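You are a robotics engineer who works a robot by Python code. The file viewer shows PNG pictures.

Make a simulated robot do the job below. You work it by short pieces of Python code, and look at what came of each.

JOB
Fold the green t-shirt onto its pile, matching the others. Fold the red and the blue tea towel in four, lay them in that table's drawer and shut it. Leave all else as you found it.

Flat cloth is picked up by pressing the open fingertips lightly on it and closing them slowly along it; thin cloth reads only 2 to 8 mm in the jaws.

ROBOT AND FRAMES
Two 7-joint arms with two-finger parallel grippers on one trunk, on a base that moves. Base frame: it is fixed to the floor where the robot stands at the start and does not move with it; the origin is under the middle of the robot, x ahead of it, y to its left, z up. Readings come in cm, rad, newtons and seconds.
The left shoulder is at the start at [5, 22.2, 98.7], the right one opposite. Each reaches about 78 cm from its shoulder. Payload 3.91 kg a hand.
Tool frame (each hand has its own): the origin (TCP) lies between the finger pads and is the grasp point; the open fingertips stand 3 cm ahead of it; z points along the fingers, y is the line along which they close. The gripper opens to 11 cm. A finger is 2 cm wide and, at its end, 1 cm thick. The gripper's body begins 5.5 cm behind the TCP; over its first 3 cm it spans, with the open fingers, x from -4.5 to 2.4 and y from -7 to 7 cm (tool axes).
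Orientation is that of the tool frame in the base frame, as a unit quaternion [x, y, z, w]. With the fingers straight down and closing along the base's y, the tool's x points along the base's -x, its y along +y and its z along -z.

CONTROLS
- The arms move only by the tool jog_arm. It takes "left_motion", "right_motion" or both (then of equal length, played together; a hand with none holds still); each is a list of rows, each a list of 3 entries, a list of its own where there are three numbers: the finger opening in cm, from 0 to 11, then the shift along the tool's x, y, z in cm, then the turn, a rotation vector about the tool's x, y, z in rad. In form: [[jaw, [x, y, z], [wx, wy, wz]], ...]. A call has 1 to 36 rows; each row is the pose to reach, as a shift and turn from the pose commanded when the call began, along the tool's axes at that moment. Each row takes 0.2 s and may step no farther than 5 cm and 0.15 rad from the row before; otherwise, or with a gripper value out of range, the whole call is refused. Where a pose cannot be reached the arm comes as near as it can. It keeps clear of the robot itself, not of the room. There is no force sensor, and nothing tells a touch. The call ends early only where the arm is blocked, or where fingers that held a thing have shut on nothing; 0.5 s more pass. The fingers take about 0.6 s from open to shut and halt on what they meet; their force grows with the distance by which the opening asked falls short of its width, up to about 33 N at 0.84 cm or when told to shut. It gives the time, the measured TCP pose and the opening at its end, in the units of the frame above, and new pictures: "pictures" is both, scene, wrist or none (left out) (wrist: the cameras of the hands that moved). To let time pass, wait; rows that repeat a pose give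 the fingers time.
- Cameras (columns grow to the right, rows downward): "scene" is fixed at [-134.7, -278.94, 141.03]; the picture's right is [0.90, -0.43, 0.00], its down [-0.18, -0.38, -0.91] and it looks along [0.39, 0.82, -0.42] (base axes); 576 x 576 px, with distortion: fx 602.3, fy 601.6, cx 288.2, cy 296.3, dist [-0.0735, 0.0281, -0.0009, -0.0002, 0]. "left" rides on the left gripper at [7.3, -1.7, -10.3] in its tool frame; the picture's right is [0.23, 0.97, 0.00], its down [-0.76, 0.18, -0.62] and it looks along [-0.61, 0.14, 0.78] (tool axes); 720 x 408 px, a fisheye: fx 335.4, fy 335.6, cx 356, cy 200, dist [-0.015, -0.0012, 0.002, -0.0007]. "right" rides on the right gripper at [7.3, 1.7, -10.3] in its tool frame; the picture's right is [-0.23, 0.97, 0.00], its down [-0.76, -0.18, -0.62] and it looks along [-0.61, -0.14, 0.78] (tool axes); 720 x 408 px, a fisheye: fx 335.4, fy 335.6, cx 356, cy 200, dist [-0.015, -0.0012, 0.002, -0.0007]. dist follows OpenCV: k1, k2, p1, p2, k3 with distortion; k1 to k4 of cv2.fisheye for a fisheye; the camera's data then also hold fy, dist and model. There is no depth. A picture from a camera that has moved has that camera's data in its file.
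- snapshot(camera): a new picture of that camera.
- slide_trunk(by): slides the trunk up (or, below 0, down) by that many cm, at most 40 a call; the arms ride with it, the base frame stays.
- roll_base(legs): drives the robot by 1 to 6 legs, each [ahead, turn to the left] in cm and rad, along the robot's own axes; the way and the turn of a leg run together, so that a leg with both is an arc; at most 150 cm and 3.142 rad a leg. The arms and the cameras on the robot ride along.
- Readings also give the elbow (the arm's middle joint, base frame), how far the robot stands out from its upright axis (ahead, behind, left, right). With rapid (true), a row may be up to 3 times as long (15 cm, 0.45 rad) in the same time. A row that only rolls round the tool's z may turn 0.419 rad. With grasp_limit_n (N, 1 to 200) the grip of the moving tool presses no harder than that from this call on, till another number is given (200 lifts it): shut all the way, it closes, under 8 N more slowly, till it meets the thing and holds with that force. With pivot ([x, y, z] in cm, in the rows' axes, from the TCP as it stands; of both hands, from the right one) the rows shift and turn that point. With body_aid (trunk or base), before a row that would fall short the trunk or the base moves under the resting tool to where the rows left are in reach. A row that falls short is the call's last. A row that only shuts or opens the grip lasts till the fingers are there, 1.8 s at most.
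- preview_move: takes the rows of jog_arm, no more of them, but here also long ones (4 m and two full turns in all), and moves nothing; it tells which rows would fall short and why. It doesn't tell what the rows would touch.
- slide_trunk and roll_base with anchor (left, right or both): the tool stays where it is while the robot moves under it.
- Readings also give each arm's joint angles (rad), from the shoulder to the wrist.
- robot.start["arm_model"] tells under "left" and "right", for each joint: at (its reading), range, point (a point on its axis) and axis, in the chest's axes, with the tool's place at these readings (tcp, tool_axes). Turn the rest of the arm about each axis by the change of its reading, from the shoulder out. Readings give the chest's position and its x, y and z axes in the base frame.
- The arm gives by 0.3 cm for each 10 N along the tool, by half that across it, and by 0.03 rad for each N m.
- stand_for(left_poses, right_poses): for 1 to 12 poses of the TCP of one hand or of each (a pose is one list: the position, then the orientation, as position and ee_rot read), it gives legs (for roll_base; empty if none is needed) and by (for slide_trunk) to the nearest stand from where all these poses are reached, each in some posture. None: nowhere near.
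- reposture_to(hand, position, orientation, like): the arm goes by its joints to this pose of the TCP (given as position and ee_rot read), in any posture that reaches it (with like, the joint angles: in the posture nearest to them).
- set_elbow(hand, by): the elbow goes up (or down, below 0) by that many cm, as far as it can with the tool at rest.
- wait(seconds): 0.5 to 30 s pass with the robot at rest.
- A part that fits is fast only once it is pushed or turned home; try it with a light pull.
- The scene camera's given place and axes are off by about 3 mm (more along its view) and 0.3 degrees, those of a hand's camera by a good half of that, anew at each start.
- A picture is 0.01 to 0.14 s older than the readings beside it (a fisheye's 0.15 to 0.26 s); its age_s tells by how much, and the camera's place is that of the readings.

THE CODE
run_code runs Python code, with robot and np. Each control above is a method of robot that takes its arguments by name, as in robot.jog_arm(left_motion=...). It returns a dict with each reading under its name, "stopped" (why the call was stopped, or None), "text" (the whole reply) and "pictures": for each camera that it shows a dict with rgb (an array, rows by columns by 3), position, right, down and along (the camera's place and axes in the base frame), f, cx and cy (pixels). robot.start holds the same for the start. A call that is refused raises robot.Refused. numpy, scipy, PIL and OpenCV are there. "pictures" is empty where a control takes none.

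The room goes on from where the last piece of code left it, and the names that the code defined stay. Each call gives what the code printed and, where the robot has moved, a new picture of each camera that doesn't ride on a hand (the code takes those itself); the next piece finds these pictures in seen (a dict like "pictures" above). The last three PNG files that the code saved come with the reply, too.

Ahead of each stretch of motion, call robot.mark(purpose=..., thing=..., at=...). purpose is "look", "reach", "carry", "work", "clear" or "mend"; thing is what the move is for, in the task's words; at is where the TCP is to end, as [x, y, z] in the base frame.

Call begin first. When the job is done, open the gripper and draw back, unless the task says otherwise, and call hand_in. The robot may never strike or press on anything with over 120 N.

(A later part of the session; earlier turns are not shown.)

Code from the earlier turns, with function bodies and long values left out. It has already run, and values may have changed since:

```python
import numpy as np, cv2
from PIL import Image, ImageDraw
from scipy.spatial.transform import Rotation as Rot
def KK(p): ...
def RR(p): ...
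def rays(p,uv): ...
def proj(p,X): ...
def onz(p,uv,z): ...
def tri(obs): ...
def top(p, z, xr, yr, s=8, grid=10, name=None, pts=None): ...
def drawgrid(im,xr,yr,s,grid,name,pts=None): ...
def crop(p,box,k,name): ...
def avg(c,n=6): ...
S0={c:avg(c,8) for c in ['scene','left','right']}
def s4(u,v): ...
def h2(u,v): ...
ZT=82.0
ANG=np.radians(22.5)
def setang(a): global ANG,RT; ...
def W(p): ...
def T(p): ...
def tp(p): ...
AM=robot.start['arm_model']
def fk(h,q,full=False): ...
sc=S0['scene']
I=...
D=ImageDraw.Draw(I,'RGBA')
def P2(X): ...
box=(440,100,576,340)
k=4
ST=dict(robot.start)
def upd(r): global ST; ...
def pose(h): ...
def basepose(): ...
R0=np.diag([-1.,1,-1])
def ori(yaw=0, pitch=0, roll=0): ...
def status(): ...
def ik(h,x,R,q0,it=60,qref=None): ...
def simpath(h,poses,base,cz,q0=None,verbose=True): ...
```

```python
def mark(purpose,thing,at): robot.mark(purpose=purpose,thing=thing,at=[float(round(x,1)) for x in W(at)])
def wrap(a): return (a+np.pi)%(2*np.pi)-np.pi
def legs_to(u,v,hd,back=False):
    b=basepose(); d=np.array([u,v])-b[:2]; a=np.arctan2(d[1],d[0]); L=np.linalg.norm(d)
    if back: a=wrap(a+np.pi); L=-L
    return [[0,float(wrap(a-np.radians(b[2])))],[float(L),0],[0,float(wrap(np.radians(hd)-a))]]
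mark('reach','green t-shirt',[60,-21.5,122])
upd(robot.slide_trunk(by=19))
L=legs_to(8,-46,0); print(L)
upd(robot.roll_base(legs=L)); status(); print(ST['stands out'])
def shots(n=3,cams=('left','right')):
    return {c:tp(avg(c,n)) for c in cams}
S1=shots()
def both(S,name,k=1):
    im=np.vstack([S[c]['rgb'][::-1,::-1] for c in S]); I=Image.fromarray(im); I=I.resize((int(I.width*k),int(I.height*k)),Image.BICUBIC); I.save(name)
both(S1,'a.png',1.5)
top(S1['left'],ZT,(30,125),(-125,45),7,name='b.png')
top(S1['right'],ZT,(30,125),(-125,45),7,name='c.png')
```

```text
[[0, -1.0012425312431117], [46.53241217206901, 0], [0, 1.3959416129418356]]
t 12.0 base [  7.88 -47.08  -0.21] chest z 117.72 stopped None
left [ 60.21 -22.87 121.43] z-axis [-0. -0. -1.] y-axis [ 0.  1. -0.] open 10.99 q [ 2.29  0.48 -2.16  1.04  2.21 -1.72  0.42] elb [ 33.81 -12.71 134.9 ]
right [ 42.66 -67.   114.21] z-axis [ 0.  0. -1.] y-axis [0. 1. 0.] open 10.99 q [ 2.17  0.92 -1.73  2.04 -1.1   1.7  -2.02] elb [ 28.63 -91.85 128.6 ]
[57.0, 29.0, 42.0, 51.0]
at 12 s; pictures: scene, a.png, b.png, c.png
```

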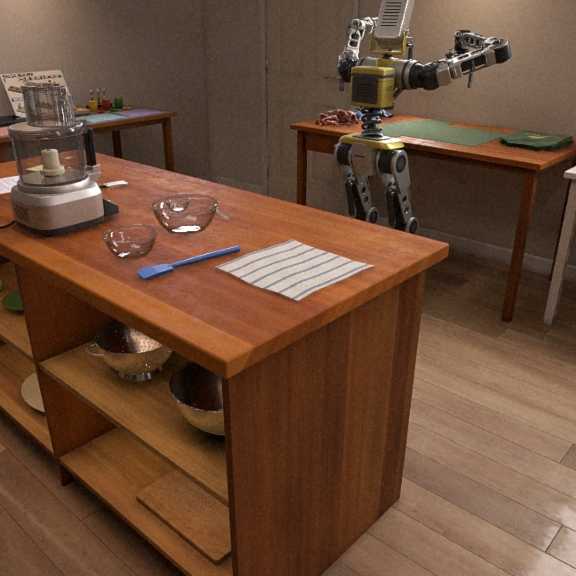

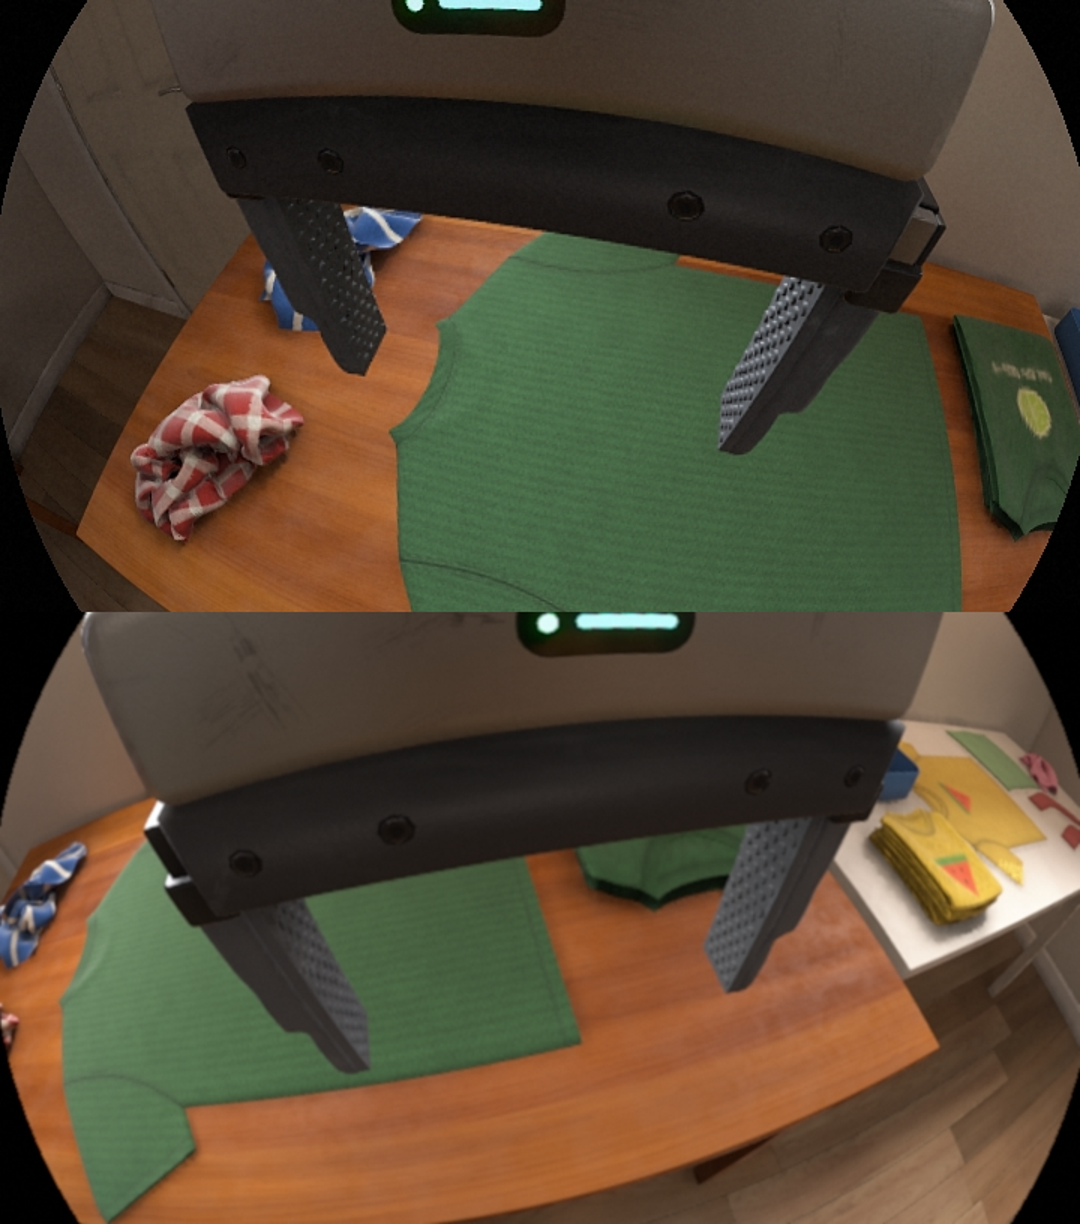

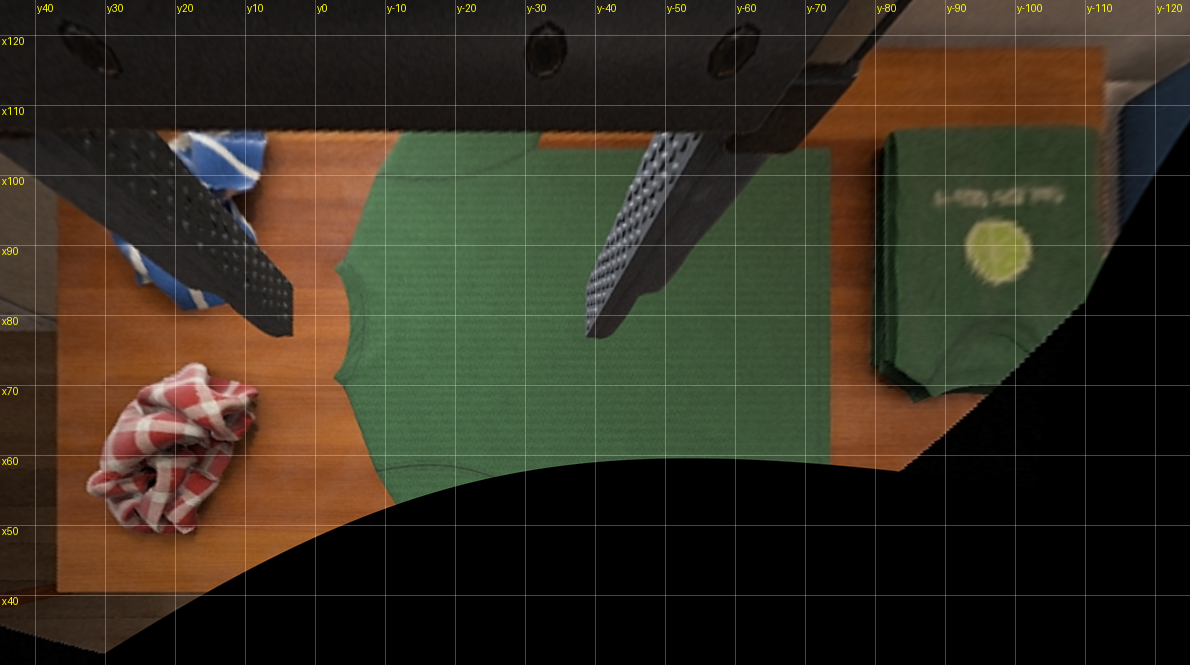

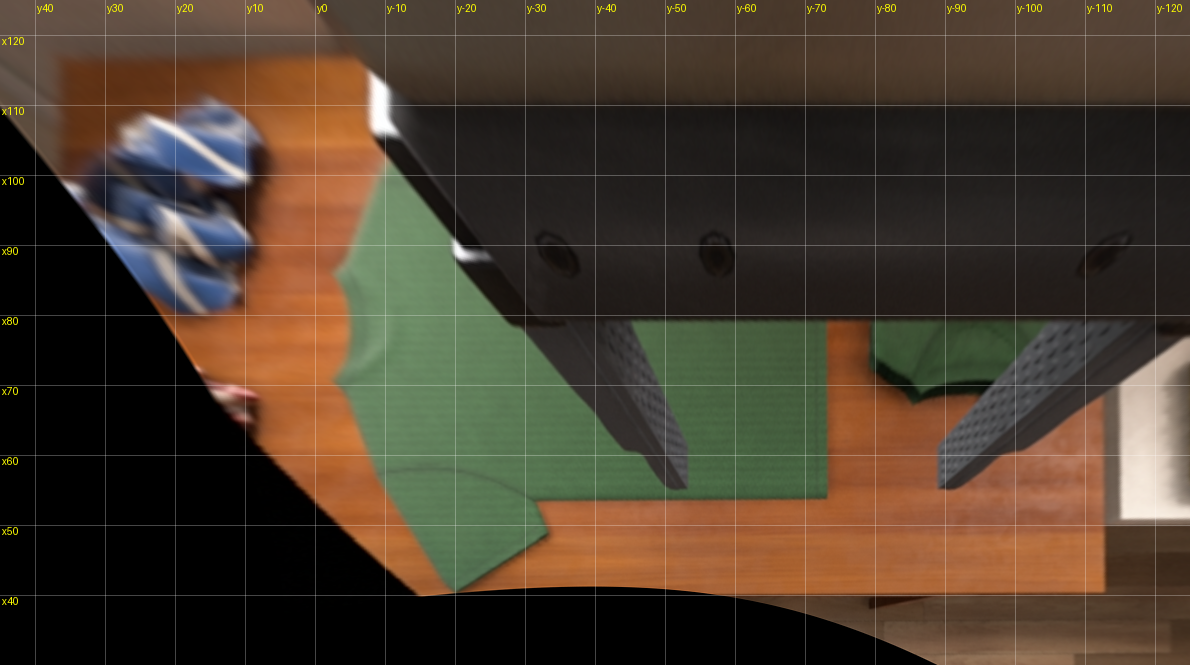

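```python
def toolcam(h,p):
    x,R=pose(h); q=dict(p); q['position']=R.T@(p['position']-x)
    for k in('right','down','along'): q[k]=R.T@p[k]
    return q
def sideview(h,p,y,s=50,xr=(-3,3),zr=(-4,5)):
    q=toolcam(h,p); xs=np.arange(xr[0],xr[1],1/s); zs=np.arange(zr[0],zr[1],1/s); X,Z=np.meshgrid(xs,zs)
    uv=proj(q,np.c_[X.ravel(),np.full(X.size,y),Z.ravel()]).astype(np.float32)
    im=cv2.remap(p['rgb'],uv[:,0].reshape(X.shape),uv[:,1].reshape(X.shape),cv2.INTER_CUBIC)
    im=(255*(im/255.)**0.6).astype(np.uint8); I=Image.fromarray(im); D=ImageDraw.Draw(I,'RGBA')
    for x in range(int(xr[0]),int(xr[1])+1): D.line([((x-xr[0])*s,0),((x-xr[0])*s,I.height)],fill=(255,255,0,90)); D.text(((x-xr[0])*s+2,2),str(x))
    for z in range(int(zr[0]),int(zr[1])+1): D.line([(0,(z-zr[0])*s),(I.width,(z-zr[0])*s)],fill=(255,255,0,90)); D.text((2,(z-zr[0])*s),str(z))
    return np.array(I)
Image.fromarray(np.hstack([sideview(h,S1[h],y) for h in('left','right') for y in(-5.5,5.5)])).save('a.png')
top(S1['left'],85,(60,112),(-115,-70),16,grid=5,name='b.png')
top(S1['right'],82.2,(36,66),(-80,0),14,grid=5,name='c.png')
```

```text
at 12 s; pictures: a.png, b.png, c.png
```

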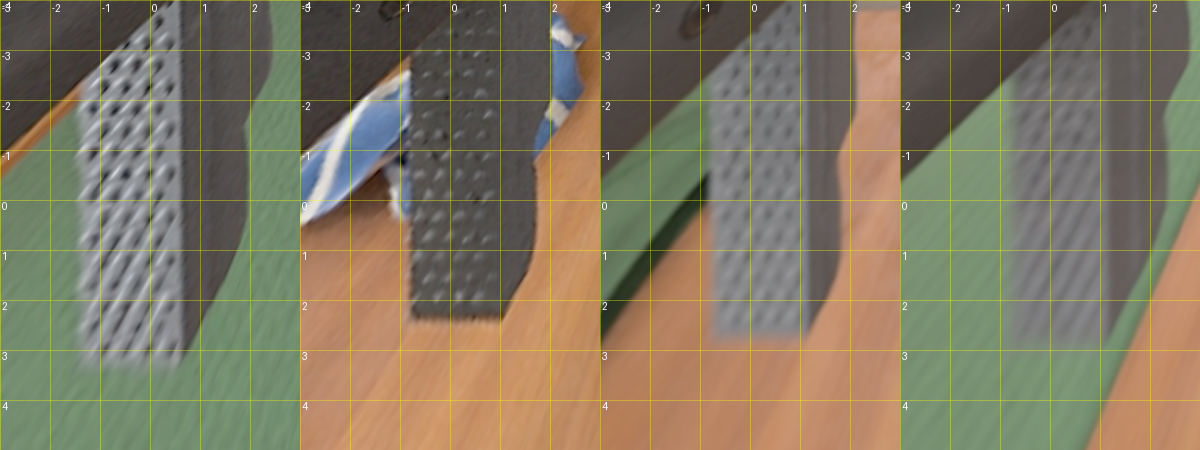

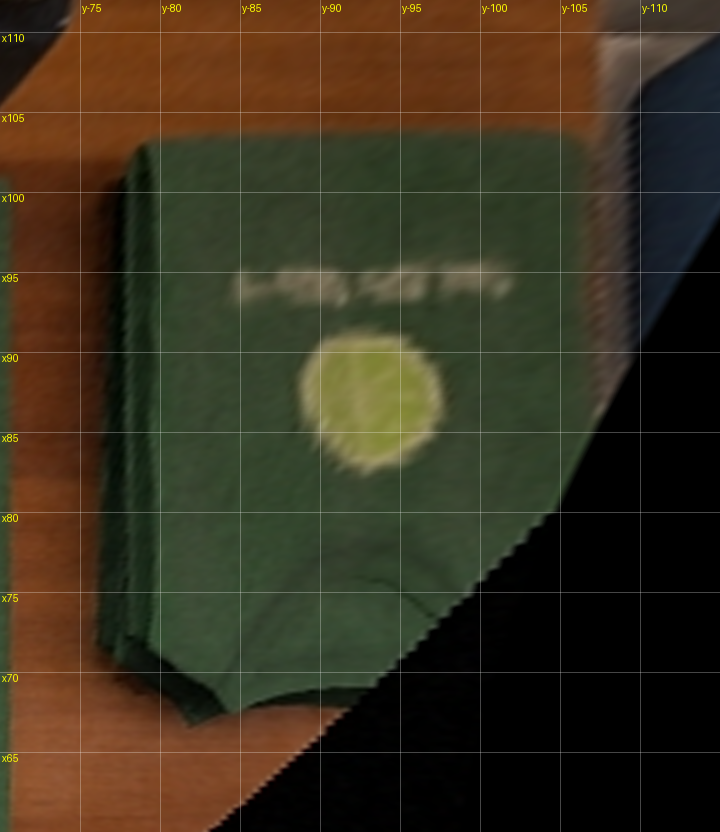

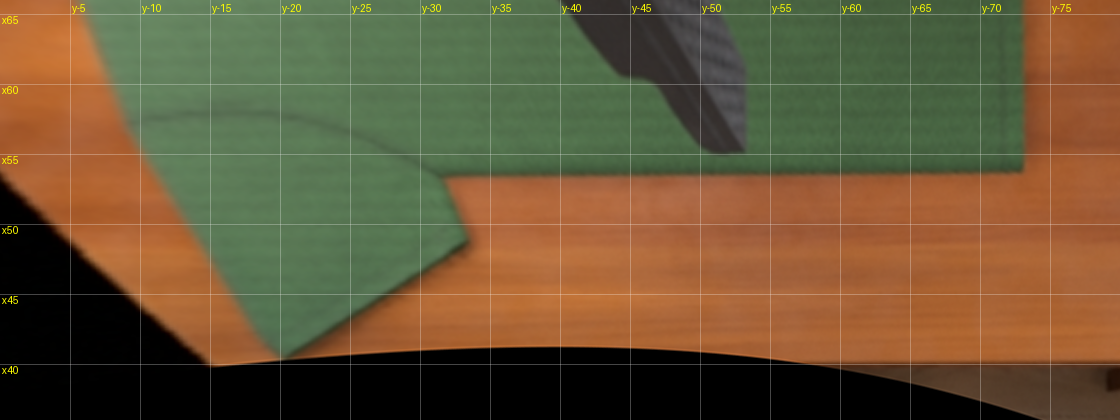

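```python
from scipy.spatial.transform import Slerp
H=('left','right')
CMD={}
def sync(hs=H,jaw=True):
    for h in hs:
        p,R=pose(h); j=CMD[h][2] if (h in CMD and not jaw) else float(np.clip(round(ST[h+'_opening'],1),0,11))
        CMD[h]=(p,R,j)
sync()
def lerp(a,b,t):
    rv=Rot.from_matrix(a[1].T@b[1]).as_rotvec()
    return (np.asarray(a[0],float)*(1-t)+np.asarray(b[0],float)*t, a[1]@Rot.from_rotvec(rv*t).as_matrix(), a[2]*(1-t)+b[2]*t)
def nst(a,b,step,astep):
    return max(np.linalg.norm(np.asarray(a[0],float)-np.asarray(b[0],float))/step, Rot.from_matrix(a[1].T@b[1]).magnitude()/astep)
def plan(left=None,right=None,step=4.0,astep=0.13,nmin=1):
    wp={h:w for h,w in zip(H,(left,right)) if w is not None}
    n=len(next(iter(wp.values()))); out={h:[] for h in wp}; cur={h:CMD[h] for h in wp}
    for i in range(n):
        st=step[i] if isinstance(step,(list,tuple)) else step
        nm=nmin[i] if isinstance(nmin,(list,tuple)) else nmin
        tg={h:(cur[h][0] if wp[h][i][0] is None else np.asarray(wp[h][i][0],float), cur[h][1] if wp[h][i][1] is None else wp[h][i][1], cur[h][2] if wp[h][i][2] is None else wp[h][i][2]) for h in wp}
        k=max(nm,int(np.ceil(max(nst(cur[h],tg[h],st,astep) for h in wp)-1e-6)))
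        for h in wp:
            out[h]+=[lerp(cur[h],tg[h],(j+1)/k) for j in range(k)]; cur[h]=tg[h]
    return out
def rows(h,ps):
    pc,Rc,_=CMD[h]
    return [[float(np.clip(j,0,11)),[float(x) for x in Rc.T@(p-pc)],[float(x) for x in Rot.from_matrix(Rc.T@R).as_rotvec()]] for p,R,j in ps]
def prev(P):
    n=len(next(iter(P.values()))); idx=np.unique(np.linspace(0,n-1,min(n,36)).round().astype(int))
    r=robot.preview_move(**{h+'_motion':rows(h,[P[h][i] for i in idx]) for h in P}); print(n,'rows;',r['text'][:900]); return r
def run(P,quiet=False,**kw):
    n=len(next(iter(P.values()))); nc=int(np.ceil(n/36)); ch=int(np.ceil(n/nc))
    for i in range(0,n,ch):
        r=upd(robot.jog_arm(**{h+'_motion':rows(h,P[h][i:i+ch]) for h in P},**kw))
        for h in P: CMD[h]=P[h][i:i+ch][-1]
        err={h:pose(h)[0]-CMD[h][0] for h in P}
        if r['stopped'] or max(np.linalg.norm(e) for e in err.values())>1.0:
            print('!!',r['stopped'],err); print(r['text'][:600]); return False
    if not quiet: print('err',err,'open',[ST[h+'_opening'] for h in P],'cz',ST['chest position'][2])
    return True
def go(left=None,right=None,step=4.0,astep=0.13,nmin=1,**kw): return run(plan(left,right,step,astep,nmin),**kw)
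P=plan([([45.8,-23.8,92],ori(0,20),4.0)],[([55.4,-69.4,92],ori(0,20),4.0)])
prev(P)
```

```text
9 rows; every row is in reach
at 12 s; pictures: scene
```

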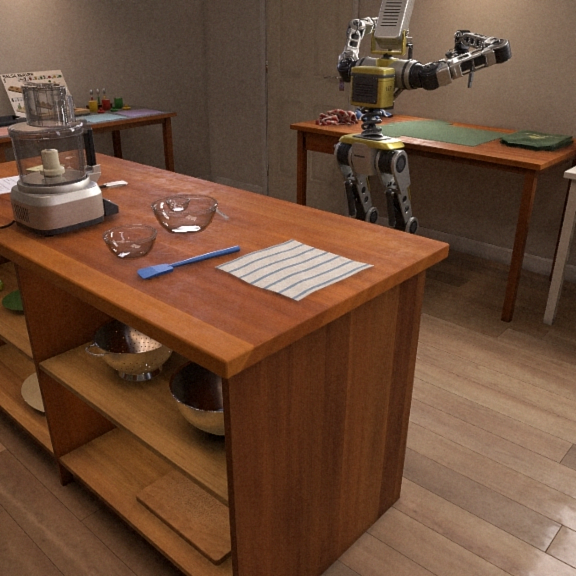

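```python
mark('reach','green t-shirt',[45.8,-23.8,85.3])
go([([45.8,-23.8,89],ori(0,20),4.0)],[([55.4,-69.4,89],ori(0,20),4.0)])
status()
S2=shots(2)
both(S2,'a.png',1.5)
a=np.array(top(S2['left'],82.3,(36,66),(-40,-8),18,grid=5,name='b.png',pts=[(45.8,-21.8),(45.8,-25.8)]))
b=np.array(top(S2['right'],82.3,(46,76),(-85,-53),18,grid=5,name='b.png',pts=[(55.4,-67.4),(55.4,-71.4)]))
Image.fromarray(np.hstack([a,b])).save('b.png')
```

```text
err {'left': array([ 0.08,  0.06, -0.01]), 'right': array([-0.  , -0.  ,  0.01])} open [4.0, 4.0] cz 117.8
t 15.0 base [  7.88 -47.08  -0.21] chest z 117.8 stopped None
left [ 45.88 -23.74  88.99] z-axis [ 0.34  0.   -0.94] y-axis [0. 1. 0.] open 4.0 q [ 1.69  1.07 -2.15  2.25  0.93 -1.07  1.38] elb [ 28.58   0.28 118.6 ]
right [ 55.4  -69.4   89.01] z-axis [ 0.34  0.   -0.94] y-axis [0. 1. 0.] open 4.0 q [ 1.64  0.85 -2.03  1.86 -2.    1.   -1.97] elb [ 33.18 -90.81 118.3 ]
at 15 s; pictures: scene, a.png, b.png
```

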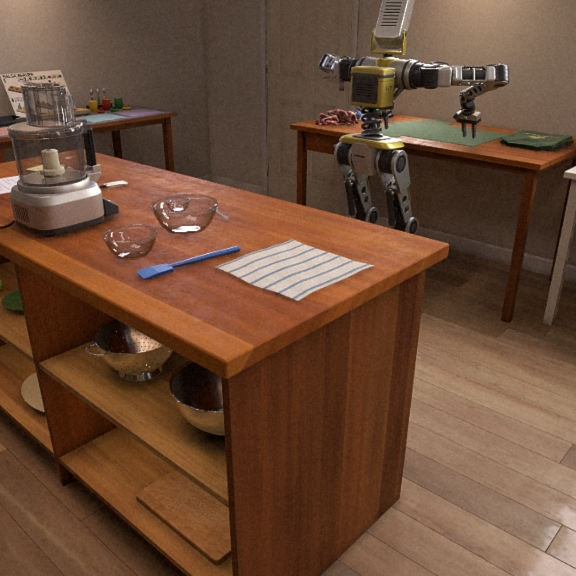

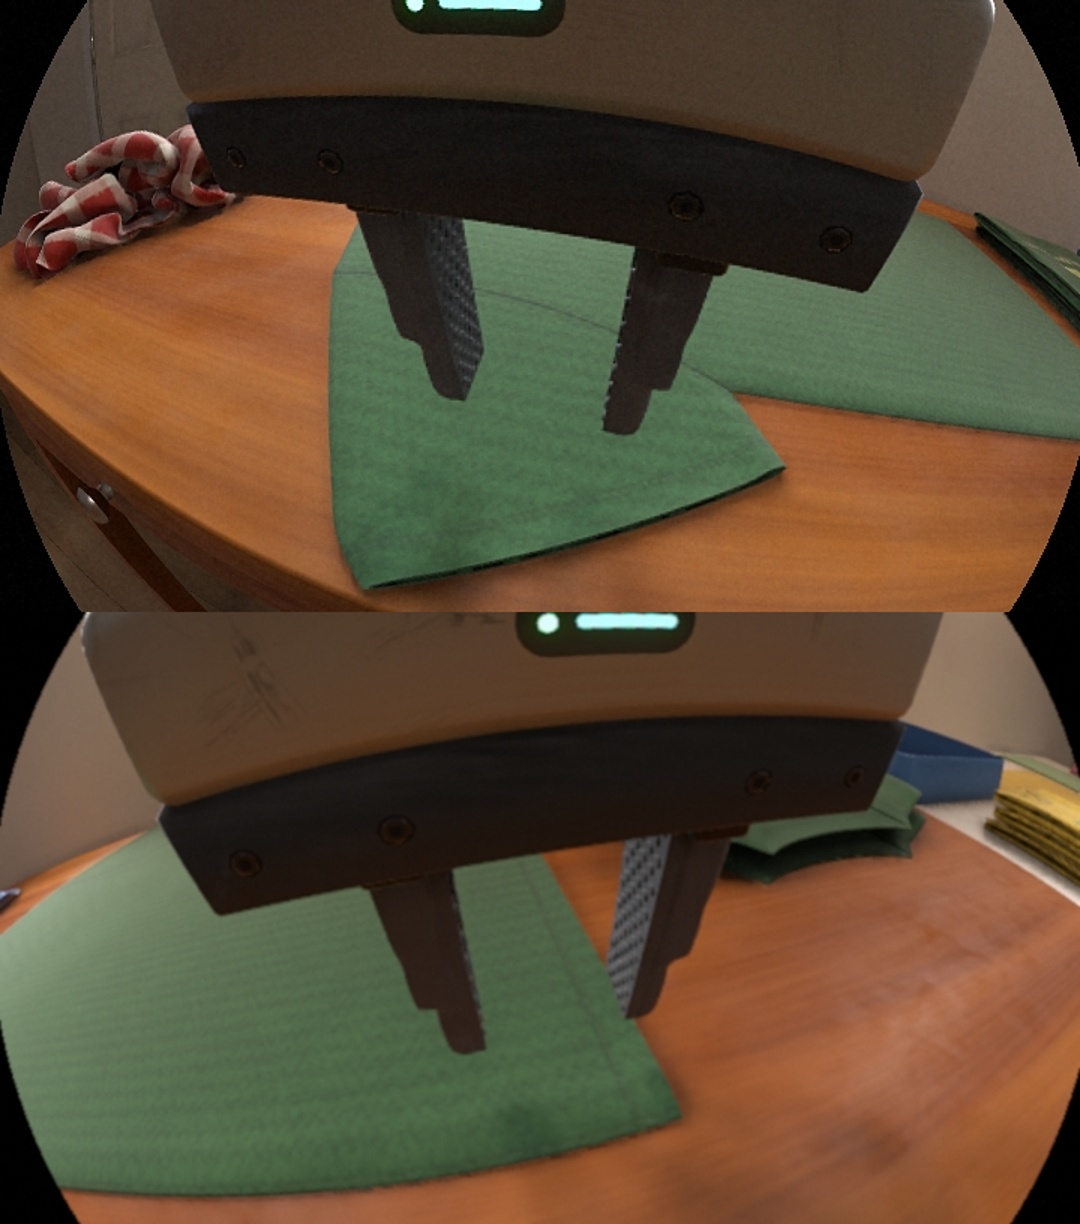

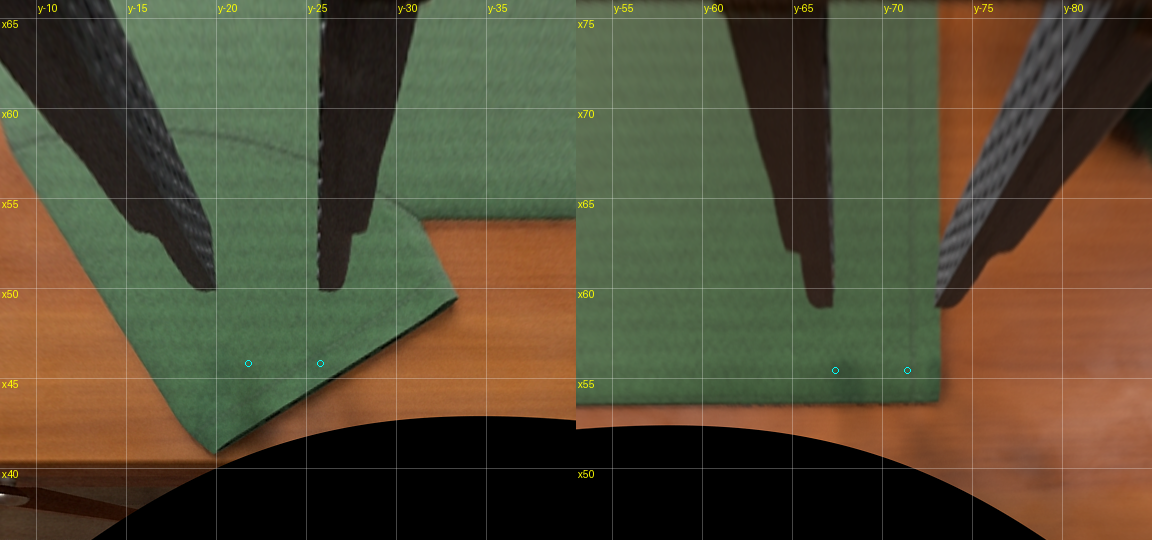

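```python
GL=np.array([46.3,-23.3]); GR=np.array([55.4,-69.5])
go([([*GL,85.9],None,None),([*GL,85.45],None,None)],[([*GR,85.9],None,None),([*GR,85.45],None,None)],step=1.6)
go([([*GL,85.1],None,None)],[([*GR,85.1],None,None)])
S3=shots(2); both(S3,'a.png',1.5)
```

```text
err {'left': array([ 0.06,  0.03, -0.01]), 'right': array([ 0.04,  0.02, -0.02])} open [4.0, 4.0] cz 117.8
err {'left': array([0.08, 0.04, 0.23]), 'right': array([0.03, 0.01, 0.25])} open [4.0, 4.0] cz 117.82
at 18 s; pictures: scene, a.png
```

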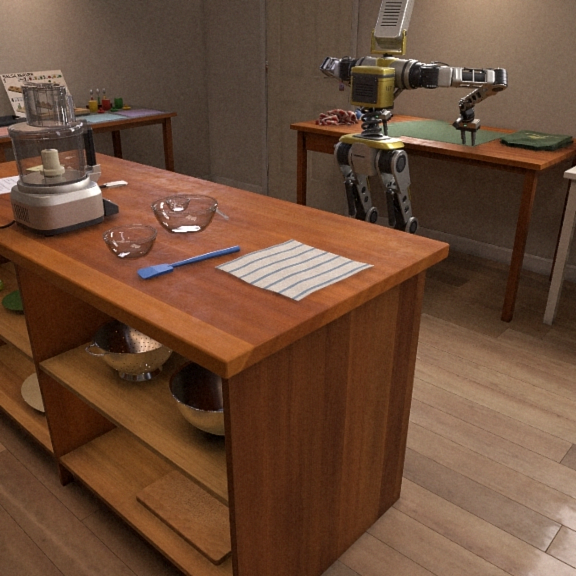

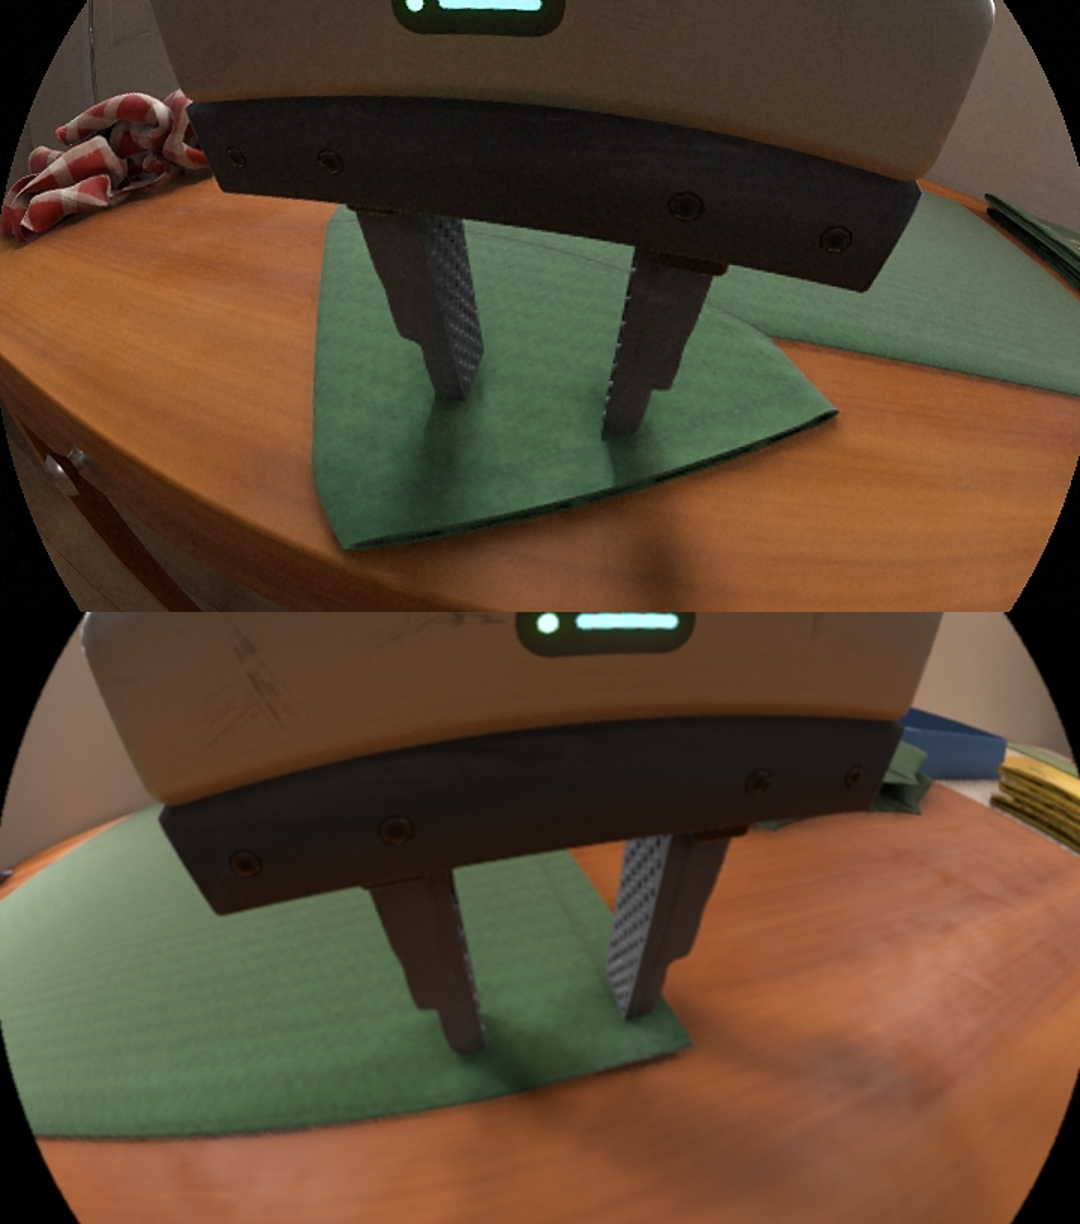

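```python
mark('work','green t-shirt',[*GL,87])
go([(None,None,0.0),(None,None,0.0)],[(None,None,0.0),(None,None,0.0)],nmin=[8,1])
S3=shots(2); both(S3,'a.png',1.5)
```

```text
err {'left': array([ 0.11, -0.01,  0.24]), 'right': array([0.  , 0.08, 0.24])} open [0.3, 0.39] cz 117.8
at 21 s; pictures: scene, a.png
```

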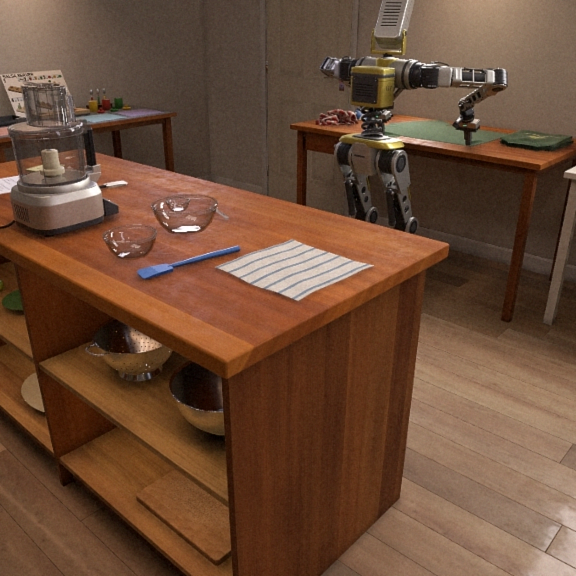

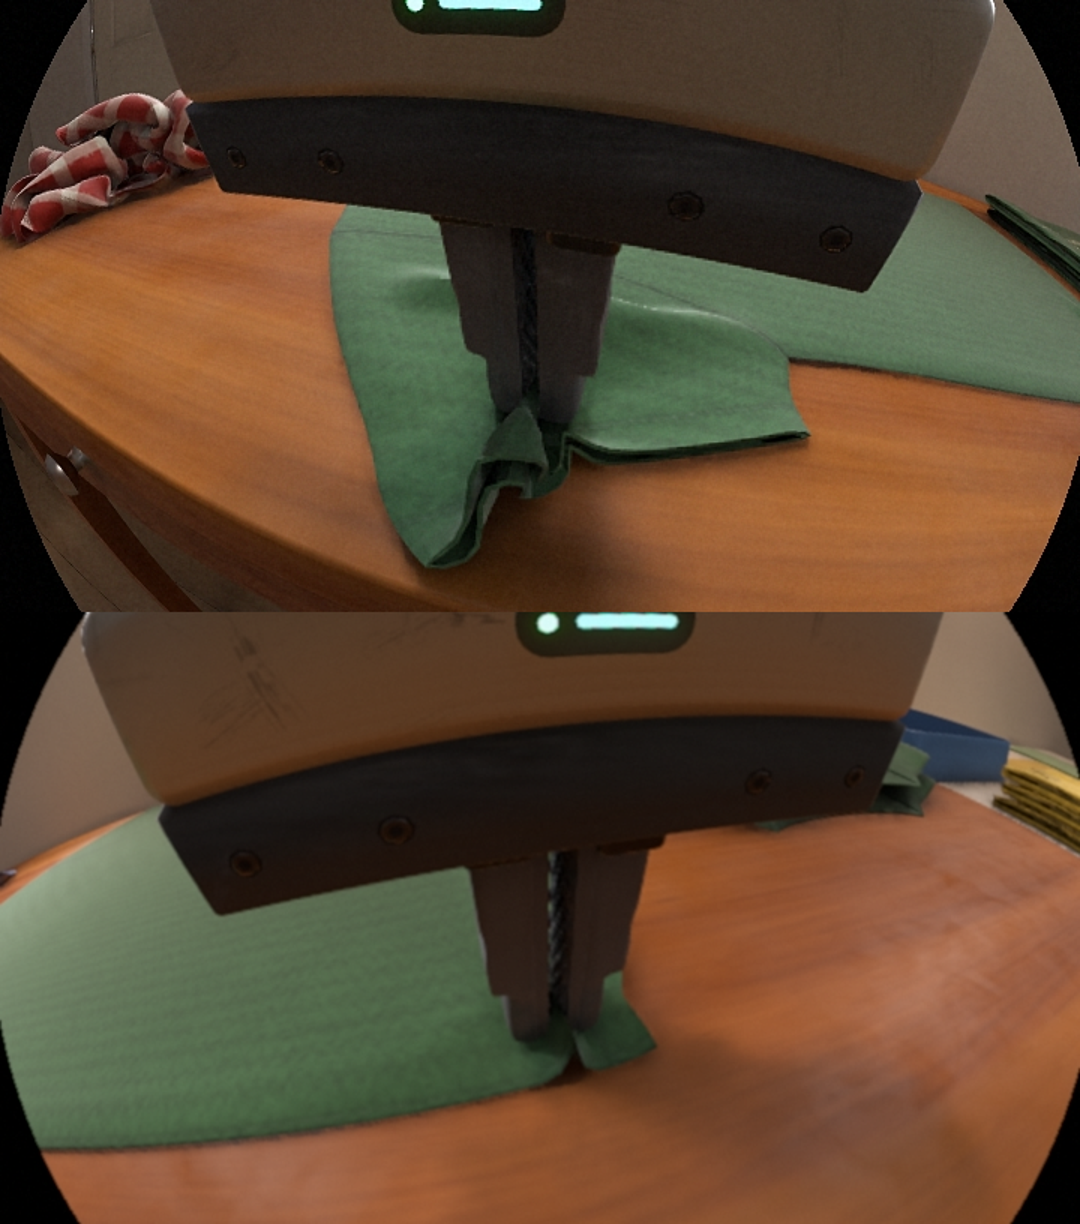

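```python
D=17
P=plan([([GL[0]-0.5,GL[1],87],ori(0,17),None),([GL[0]-D,GL[1],87.5],ori(0,-8),None)],[([GR[0]-0.5,GR[1],87],ori(0,17),None),([GR[0]-D,GR[1],87.5],ori(0,5),None)],step=[1,1.5])
r=prev(P)
if 'every row' in r['text']:
    mark('work','green t-shirt',[GL[0]-D,GL[1],87.5])
    run(P); status()
    S3=shots(2); both(S3,'a.png',1.5)
    def scn(name='s.png',box=(280,50,576,200),k=5):
        p=avg('scene',6); crop(p,box,k,name); return p
    scn()
```

```text
14 rows; every row is in reach
err {'left': array([0.06, 0.09, 0.  ]), 'right': array([ 0.01, -0.03, -0.05])} open [0.3, 0.39] cz 117.76
t 24.0 base [  7.88 -47.08  -0.21] chest z 117.76 stopped None
left [ 29.36 -23.21  87.5 ] z-axis [-0.14 -0.   -0.99] y-axis [-0.  1. -0.] open 0.3 q [ 1.58  1.23 -2.16  2.49  1.24 -1.26  1.3 ] elb [ 24.21   2.53 116.8 ]
right [ 38.41 -69.53  87.45] z-axis [ 0.09 -0.   -1.  ] y-axis [-0.  1. -0.] open 0.39 q [ 1.63  1.07 -2.13  2.33 -2.    1.17 -1.8 ] elb [ 28.21 -94.7  117.7 ]
at 24 s; pictures: scene, a.png, s.png
```

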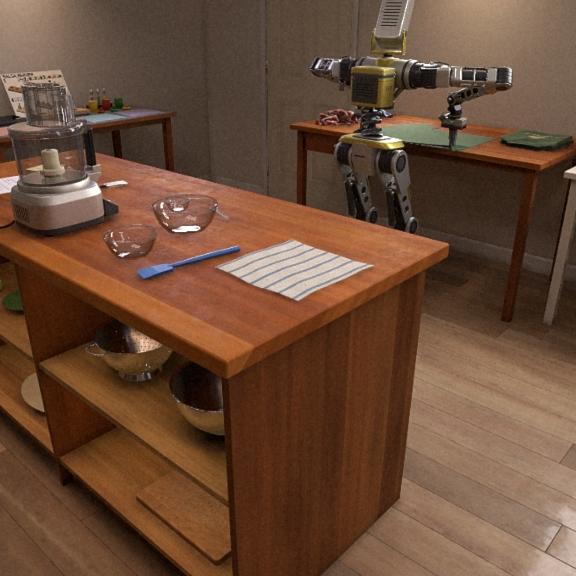

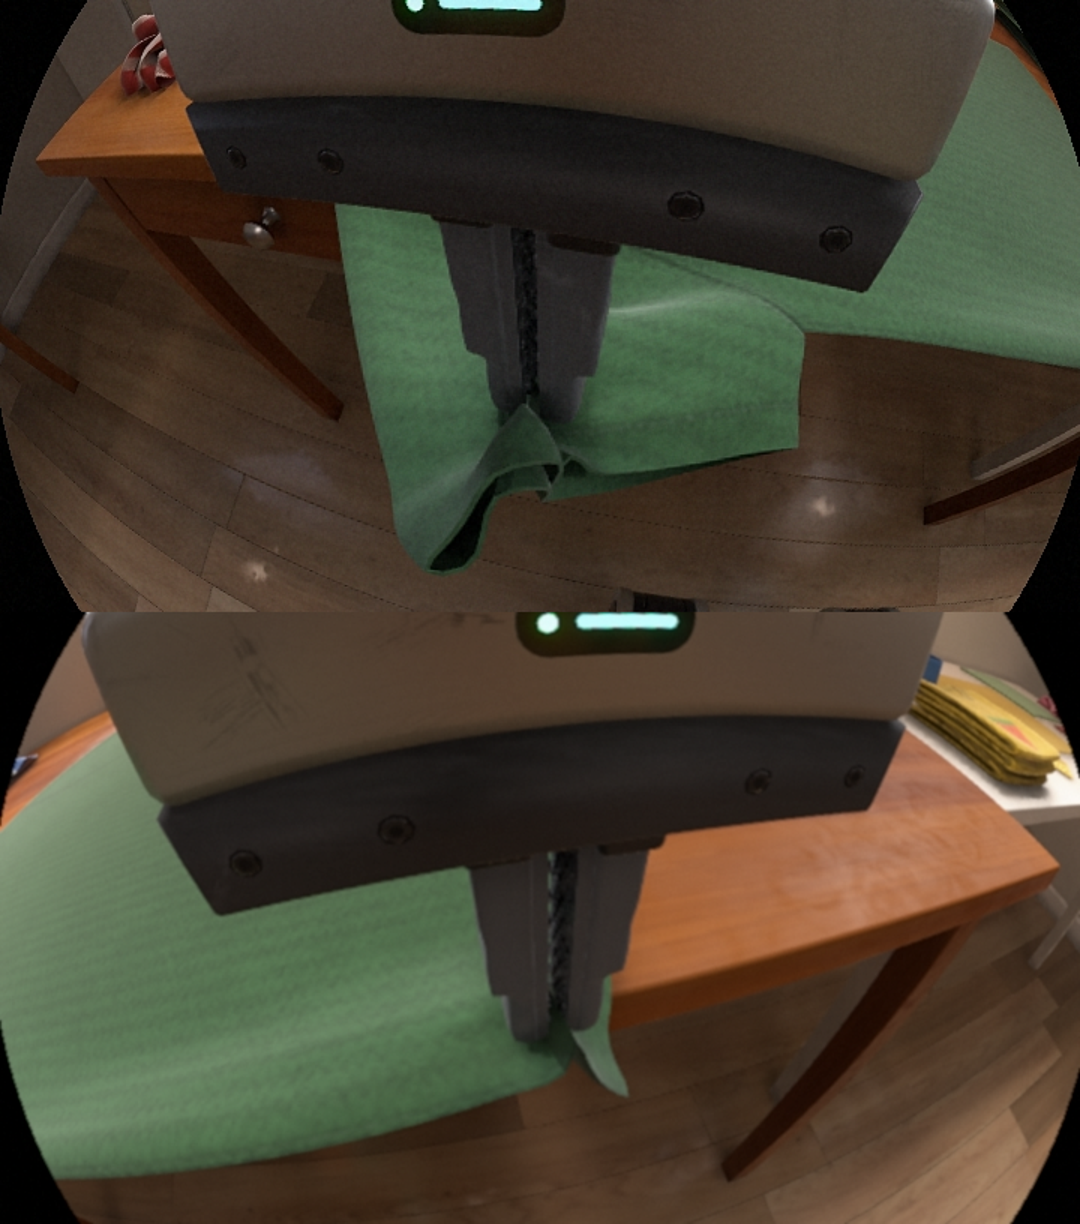

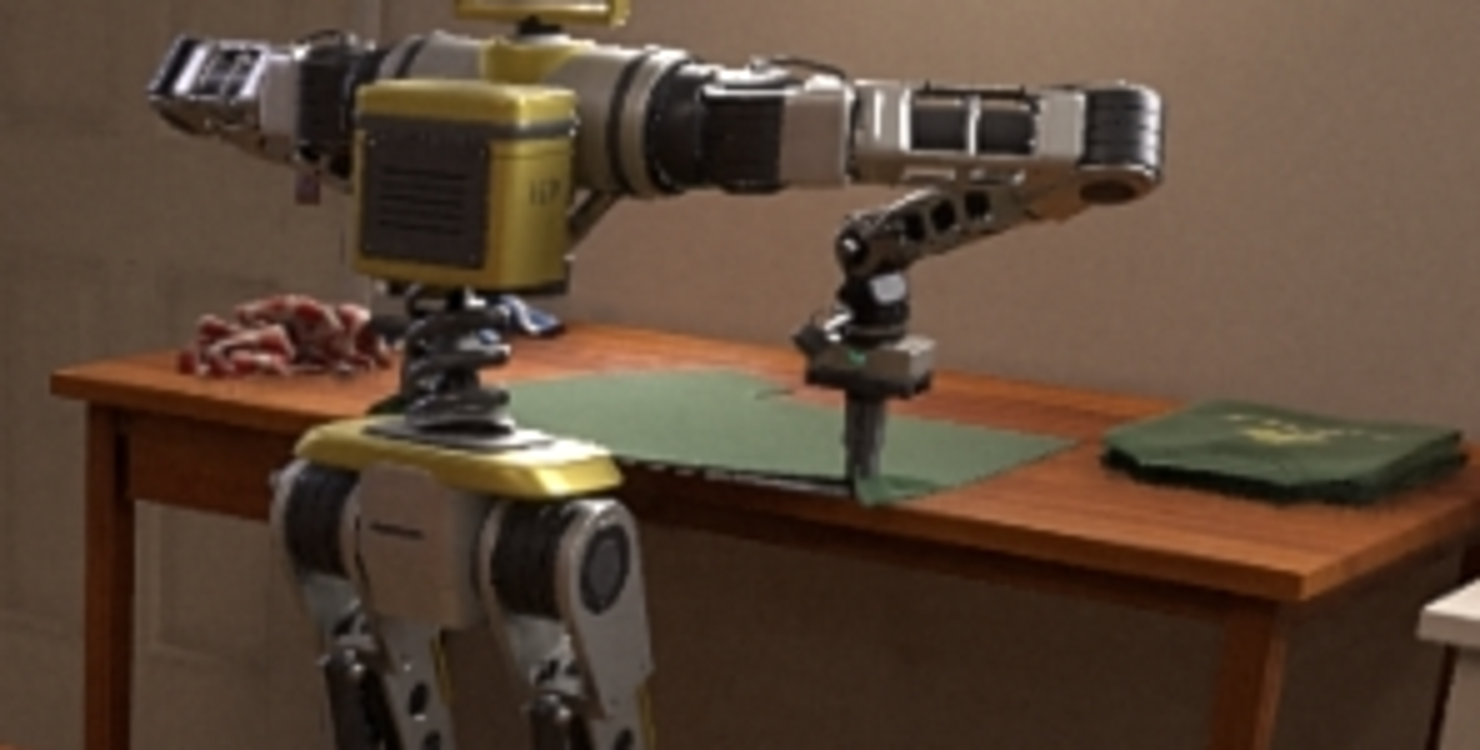

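```python
def tcp_from_tip(tip,R): return np.asarray(tip,float)-2.9*R[:,2]
def arc(uf,r,v,th,pitch,sgn=1,k=0.88,z0=82.6,zmin=83.6):
    R=ori(0,pitch); t=np.radians(th)
    return (tcp_from_tip([uf-sgn*r*np.cos(t),v,max(zmin,z0+k*r*np.sin(t))],R),R,None)
uf=48.3
ths=[20,35,50,65,80,95]
Lw=[arc(uf,18.75,GL[1],t,p) for t,p in zip(ths,[-10,-13,-16,-19,-22,-25])]
Rw=[arc(uf,9.65,GR[1],t,p) for t,p in zip(ths,[0,-5,-10,-15,-20,-25])]
P=plan(Lw,Rw,step=2.6)
r=prev(P)
if 'every row' in r['text']:
    mark('work','green t-shirt',Lw[-1][0])
    run(P); status()
    S3=shots(2); both(S3,'a.png',1.5)
    a=np.array(top(S3['left'],82.3,(36,100),(-50,10),9,grid=5,name='b.png'))
    b=np.array(top(S3['right'],82.3,(36,100),(-100,-40),9,grid=5,name='b.png'))
    Image.fromarray(np.hstack([a,b])).save('b.png')
    scn()
```

```text
12 rows; every row is in reach
err {'left': array([0.1 , 0.01, 0.  ]), 'right': array([-0.02,  0.01,  0.02])} open [0.3, 0.37] cz 117.7
t 27.6 base [  7.88 -47.08  -0.21] chest z 117.7 stopped None
left [ 51.26 -23.29 101.67] z-axis [-0.42  0.   -0.91] y-axis [-0.  1.  0.] open 0.3 q [ 1.79  0.72 -1.87  1.44  2.03 -1.78  0.69] elb [ 35.91  -6.86 122.3 ]
right [ 50.35 -69.49  93.71] z-axis [-0.42  0.   -0.91] y-axis [0. 1. 0.] open 0.37 q [ 1.68  0.67 -1.96  1.45 -1.16  1.59 -2.44] elb [ 36.64 -86.62 119.5 ]
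at 28 s; pictures: scene, a.png, b.png, s.png
```

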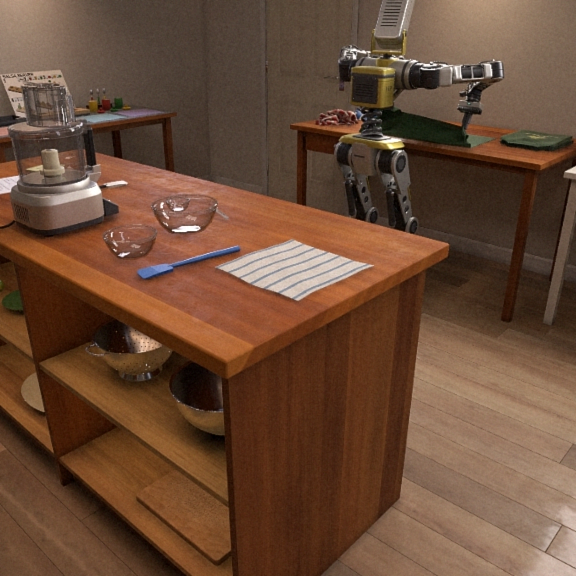

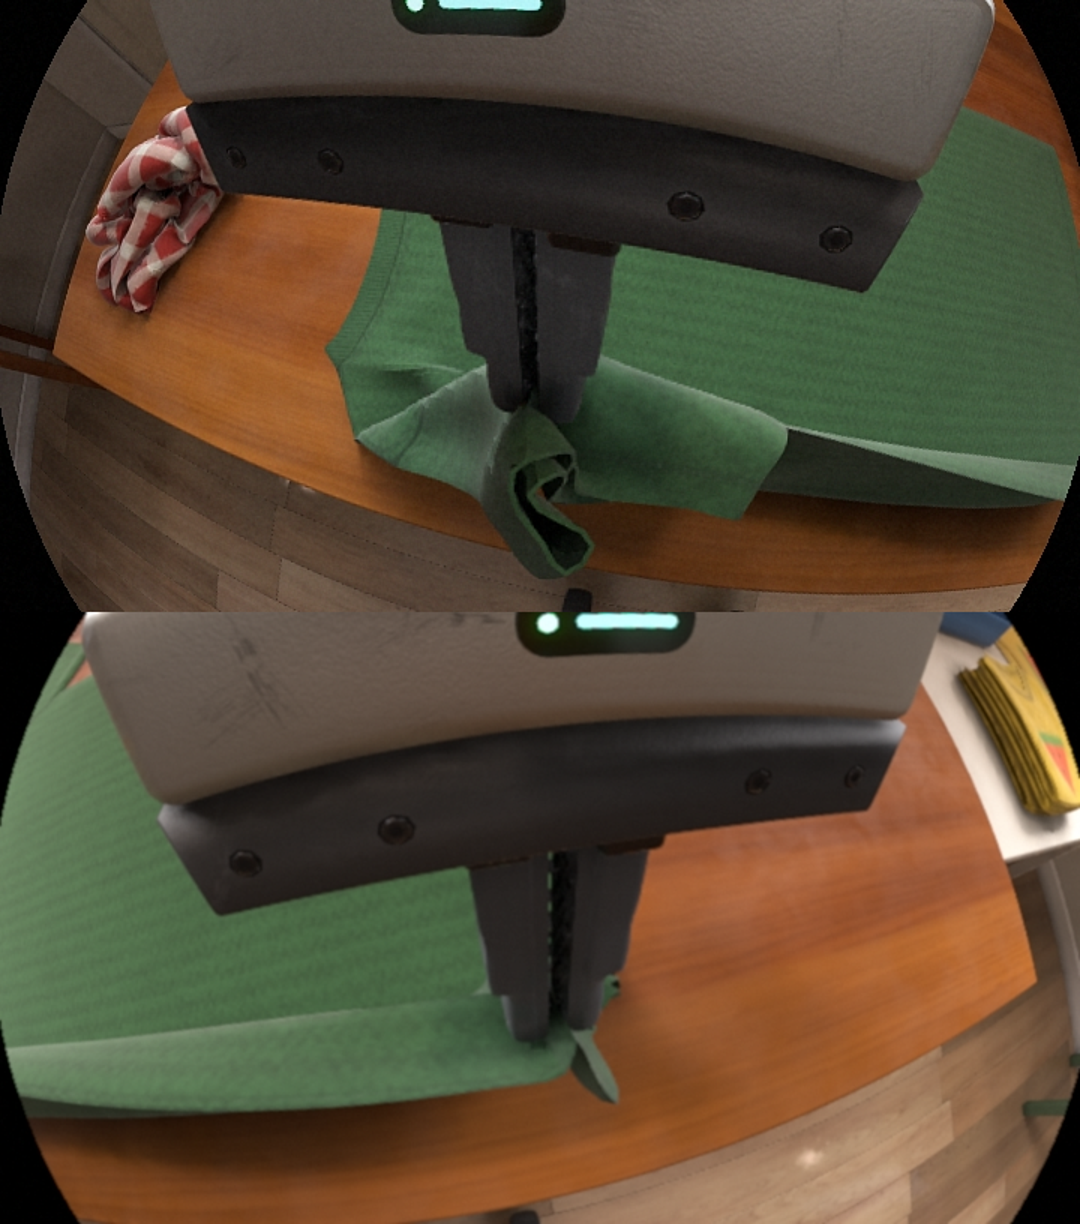

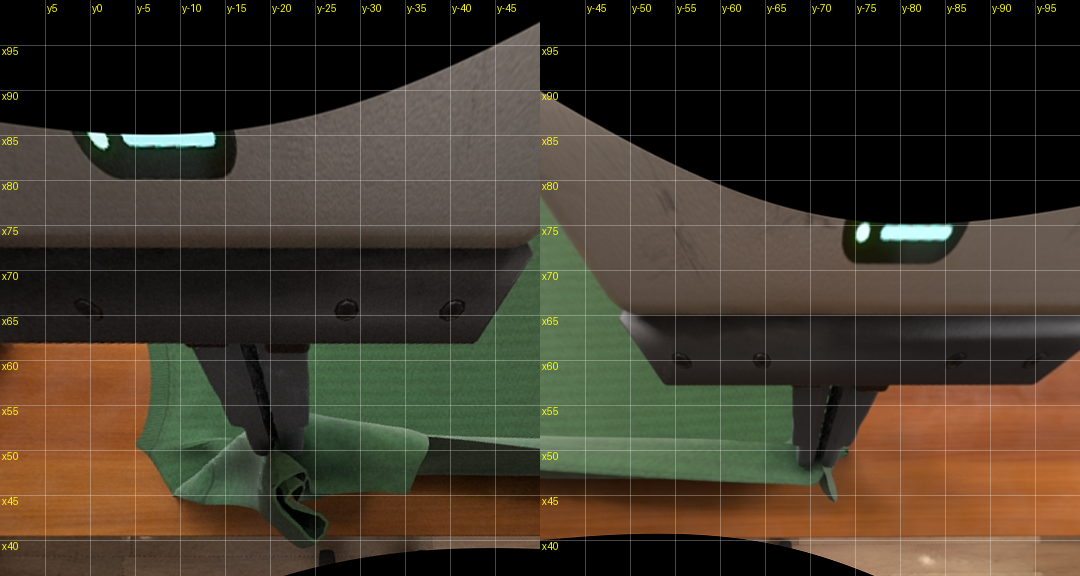

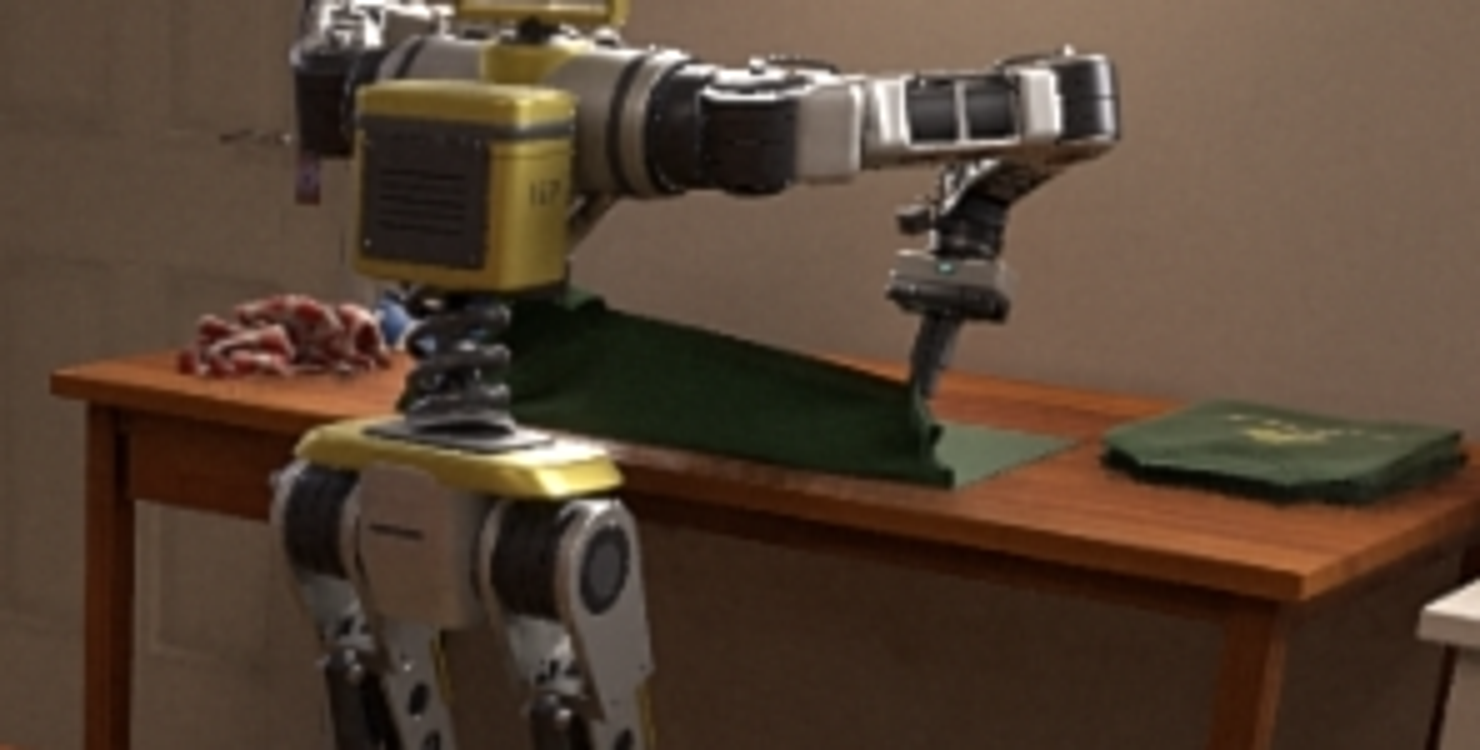

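```python
top(S3['left'],82.3,(36,105),(-85,5),11,grid=5,name='a.png')
top(S3['right'],82.3,(36,105),(-85,5),11,grid=5,name='b.png')
```

```text
at 28 s; pictures: a.png, b.png
```

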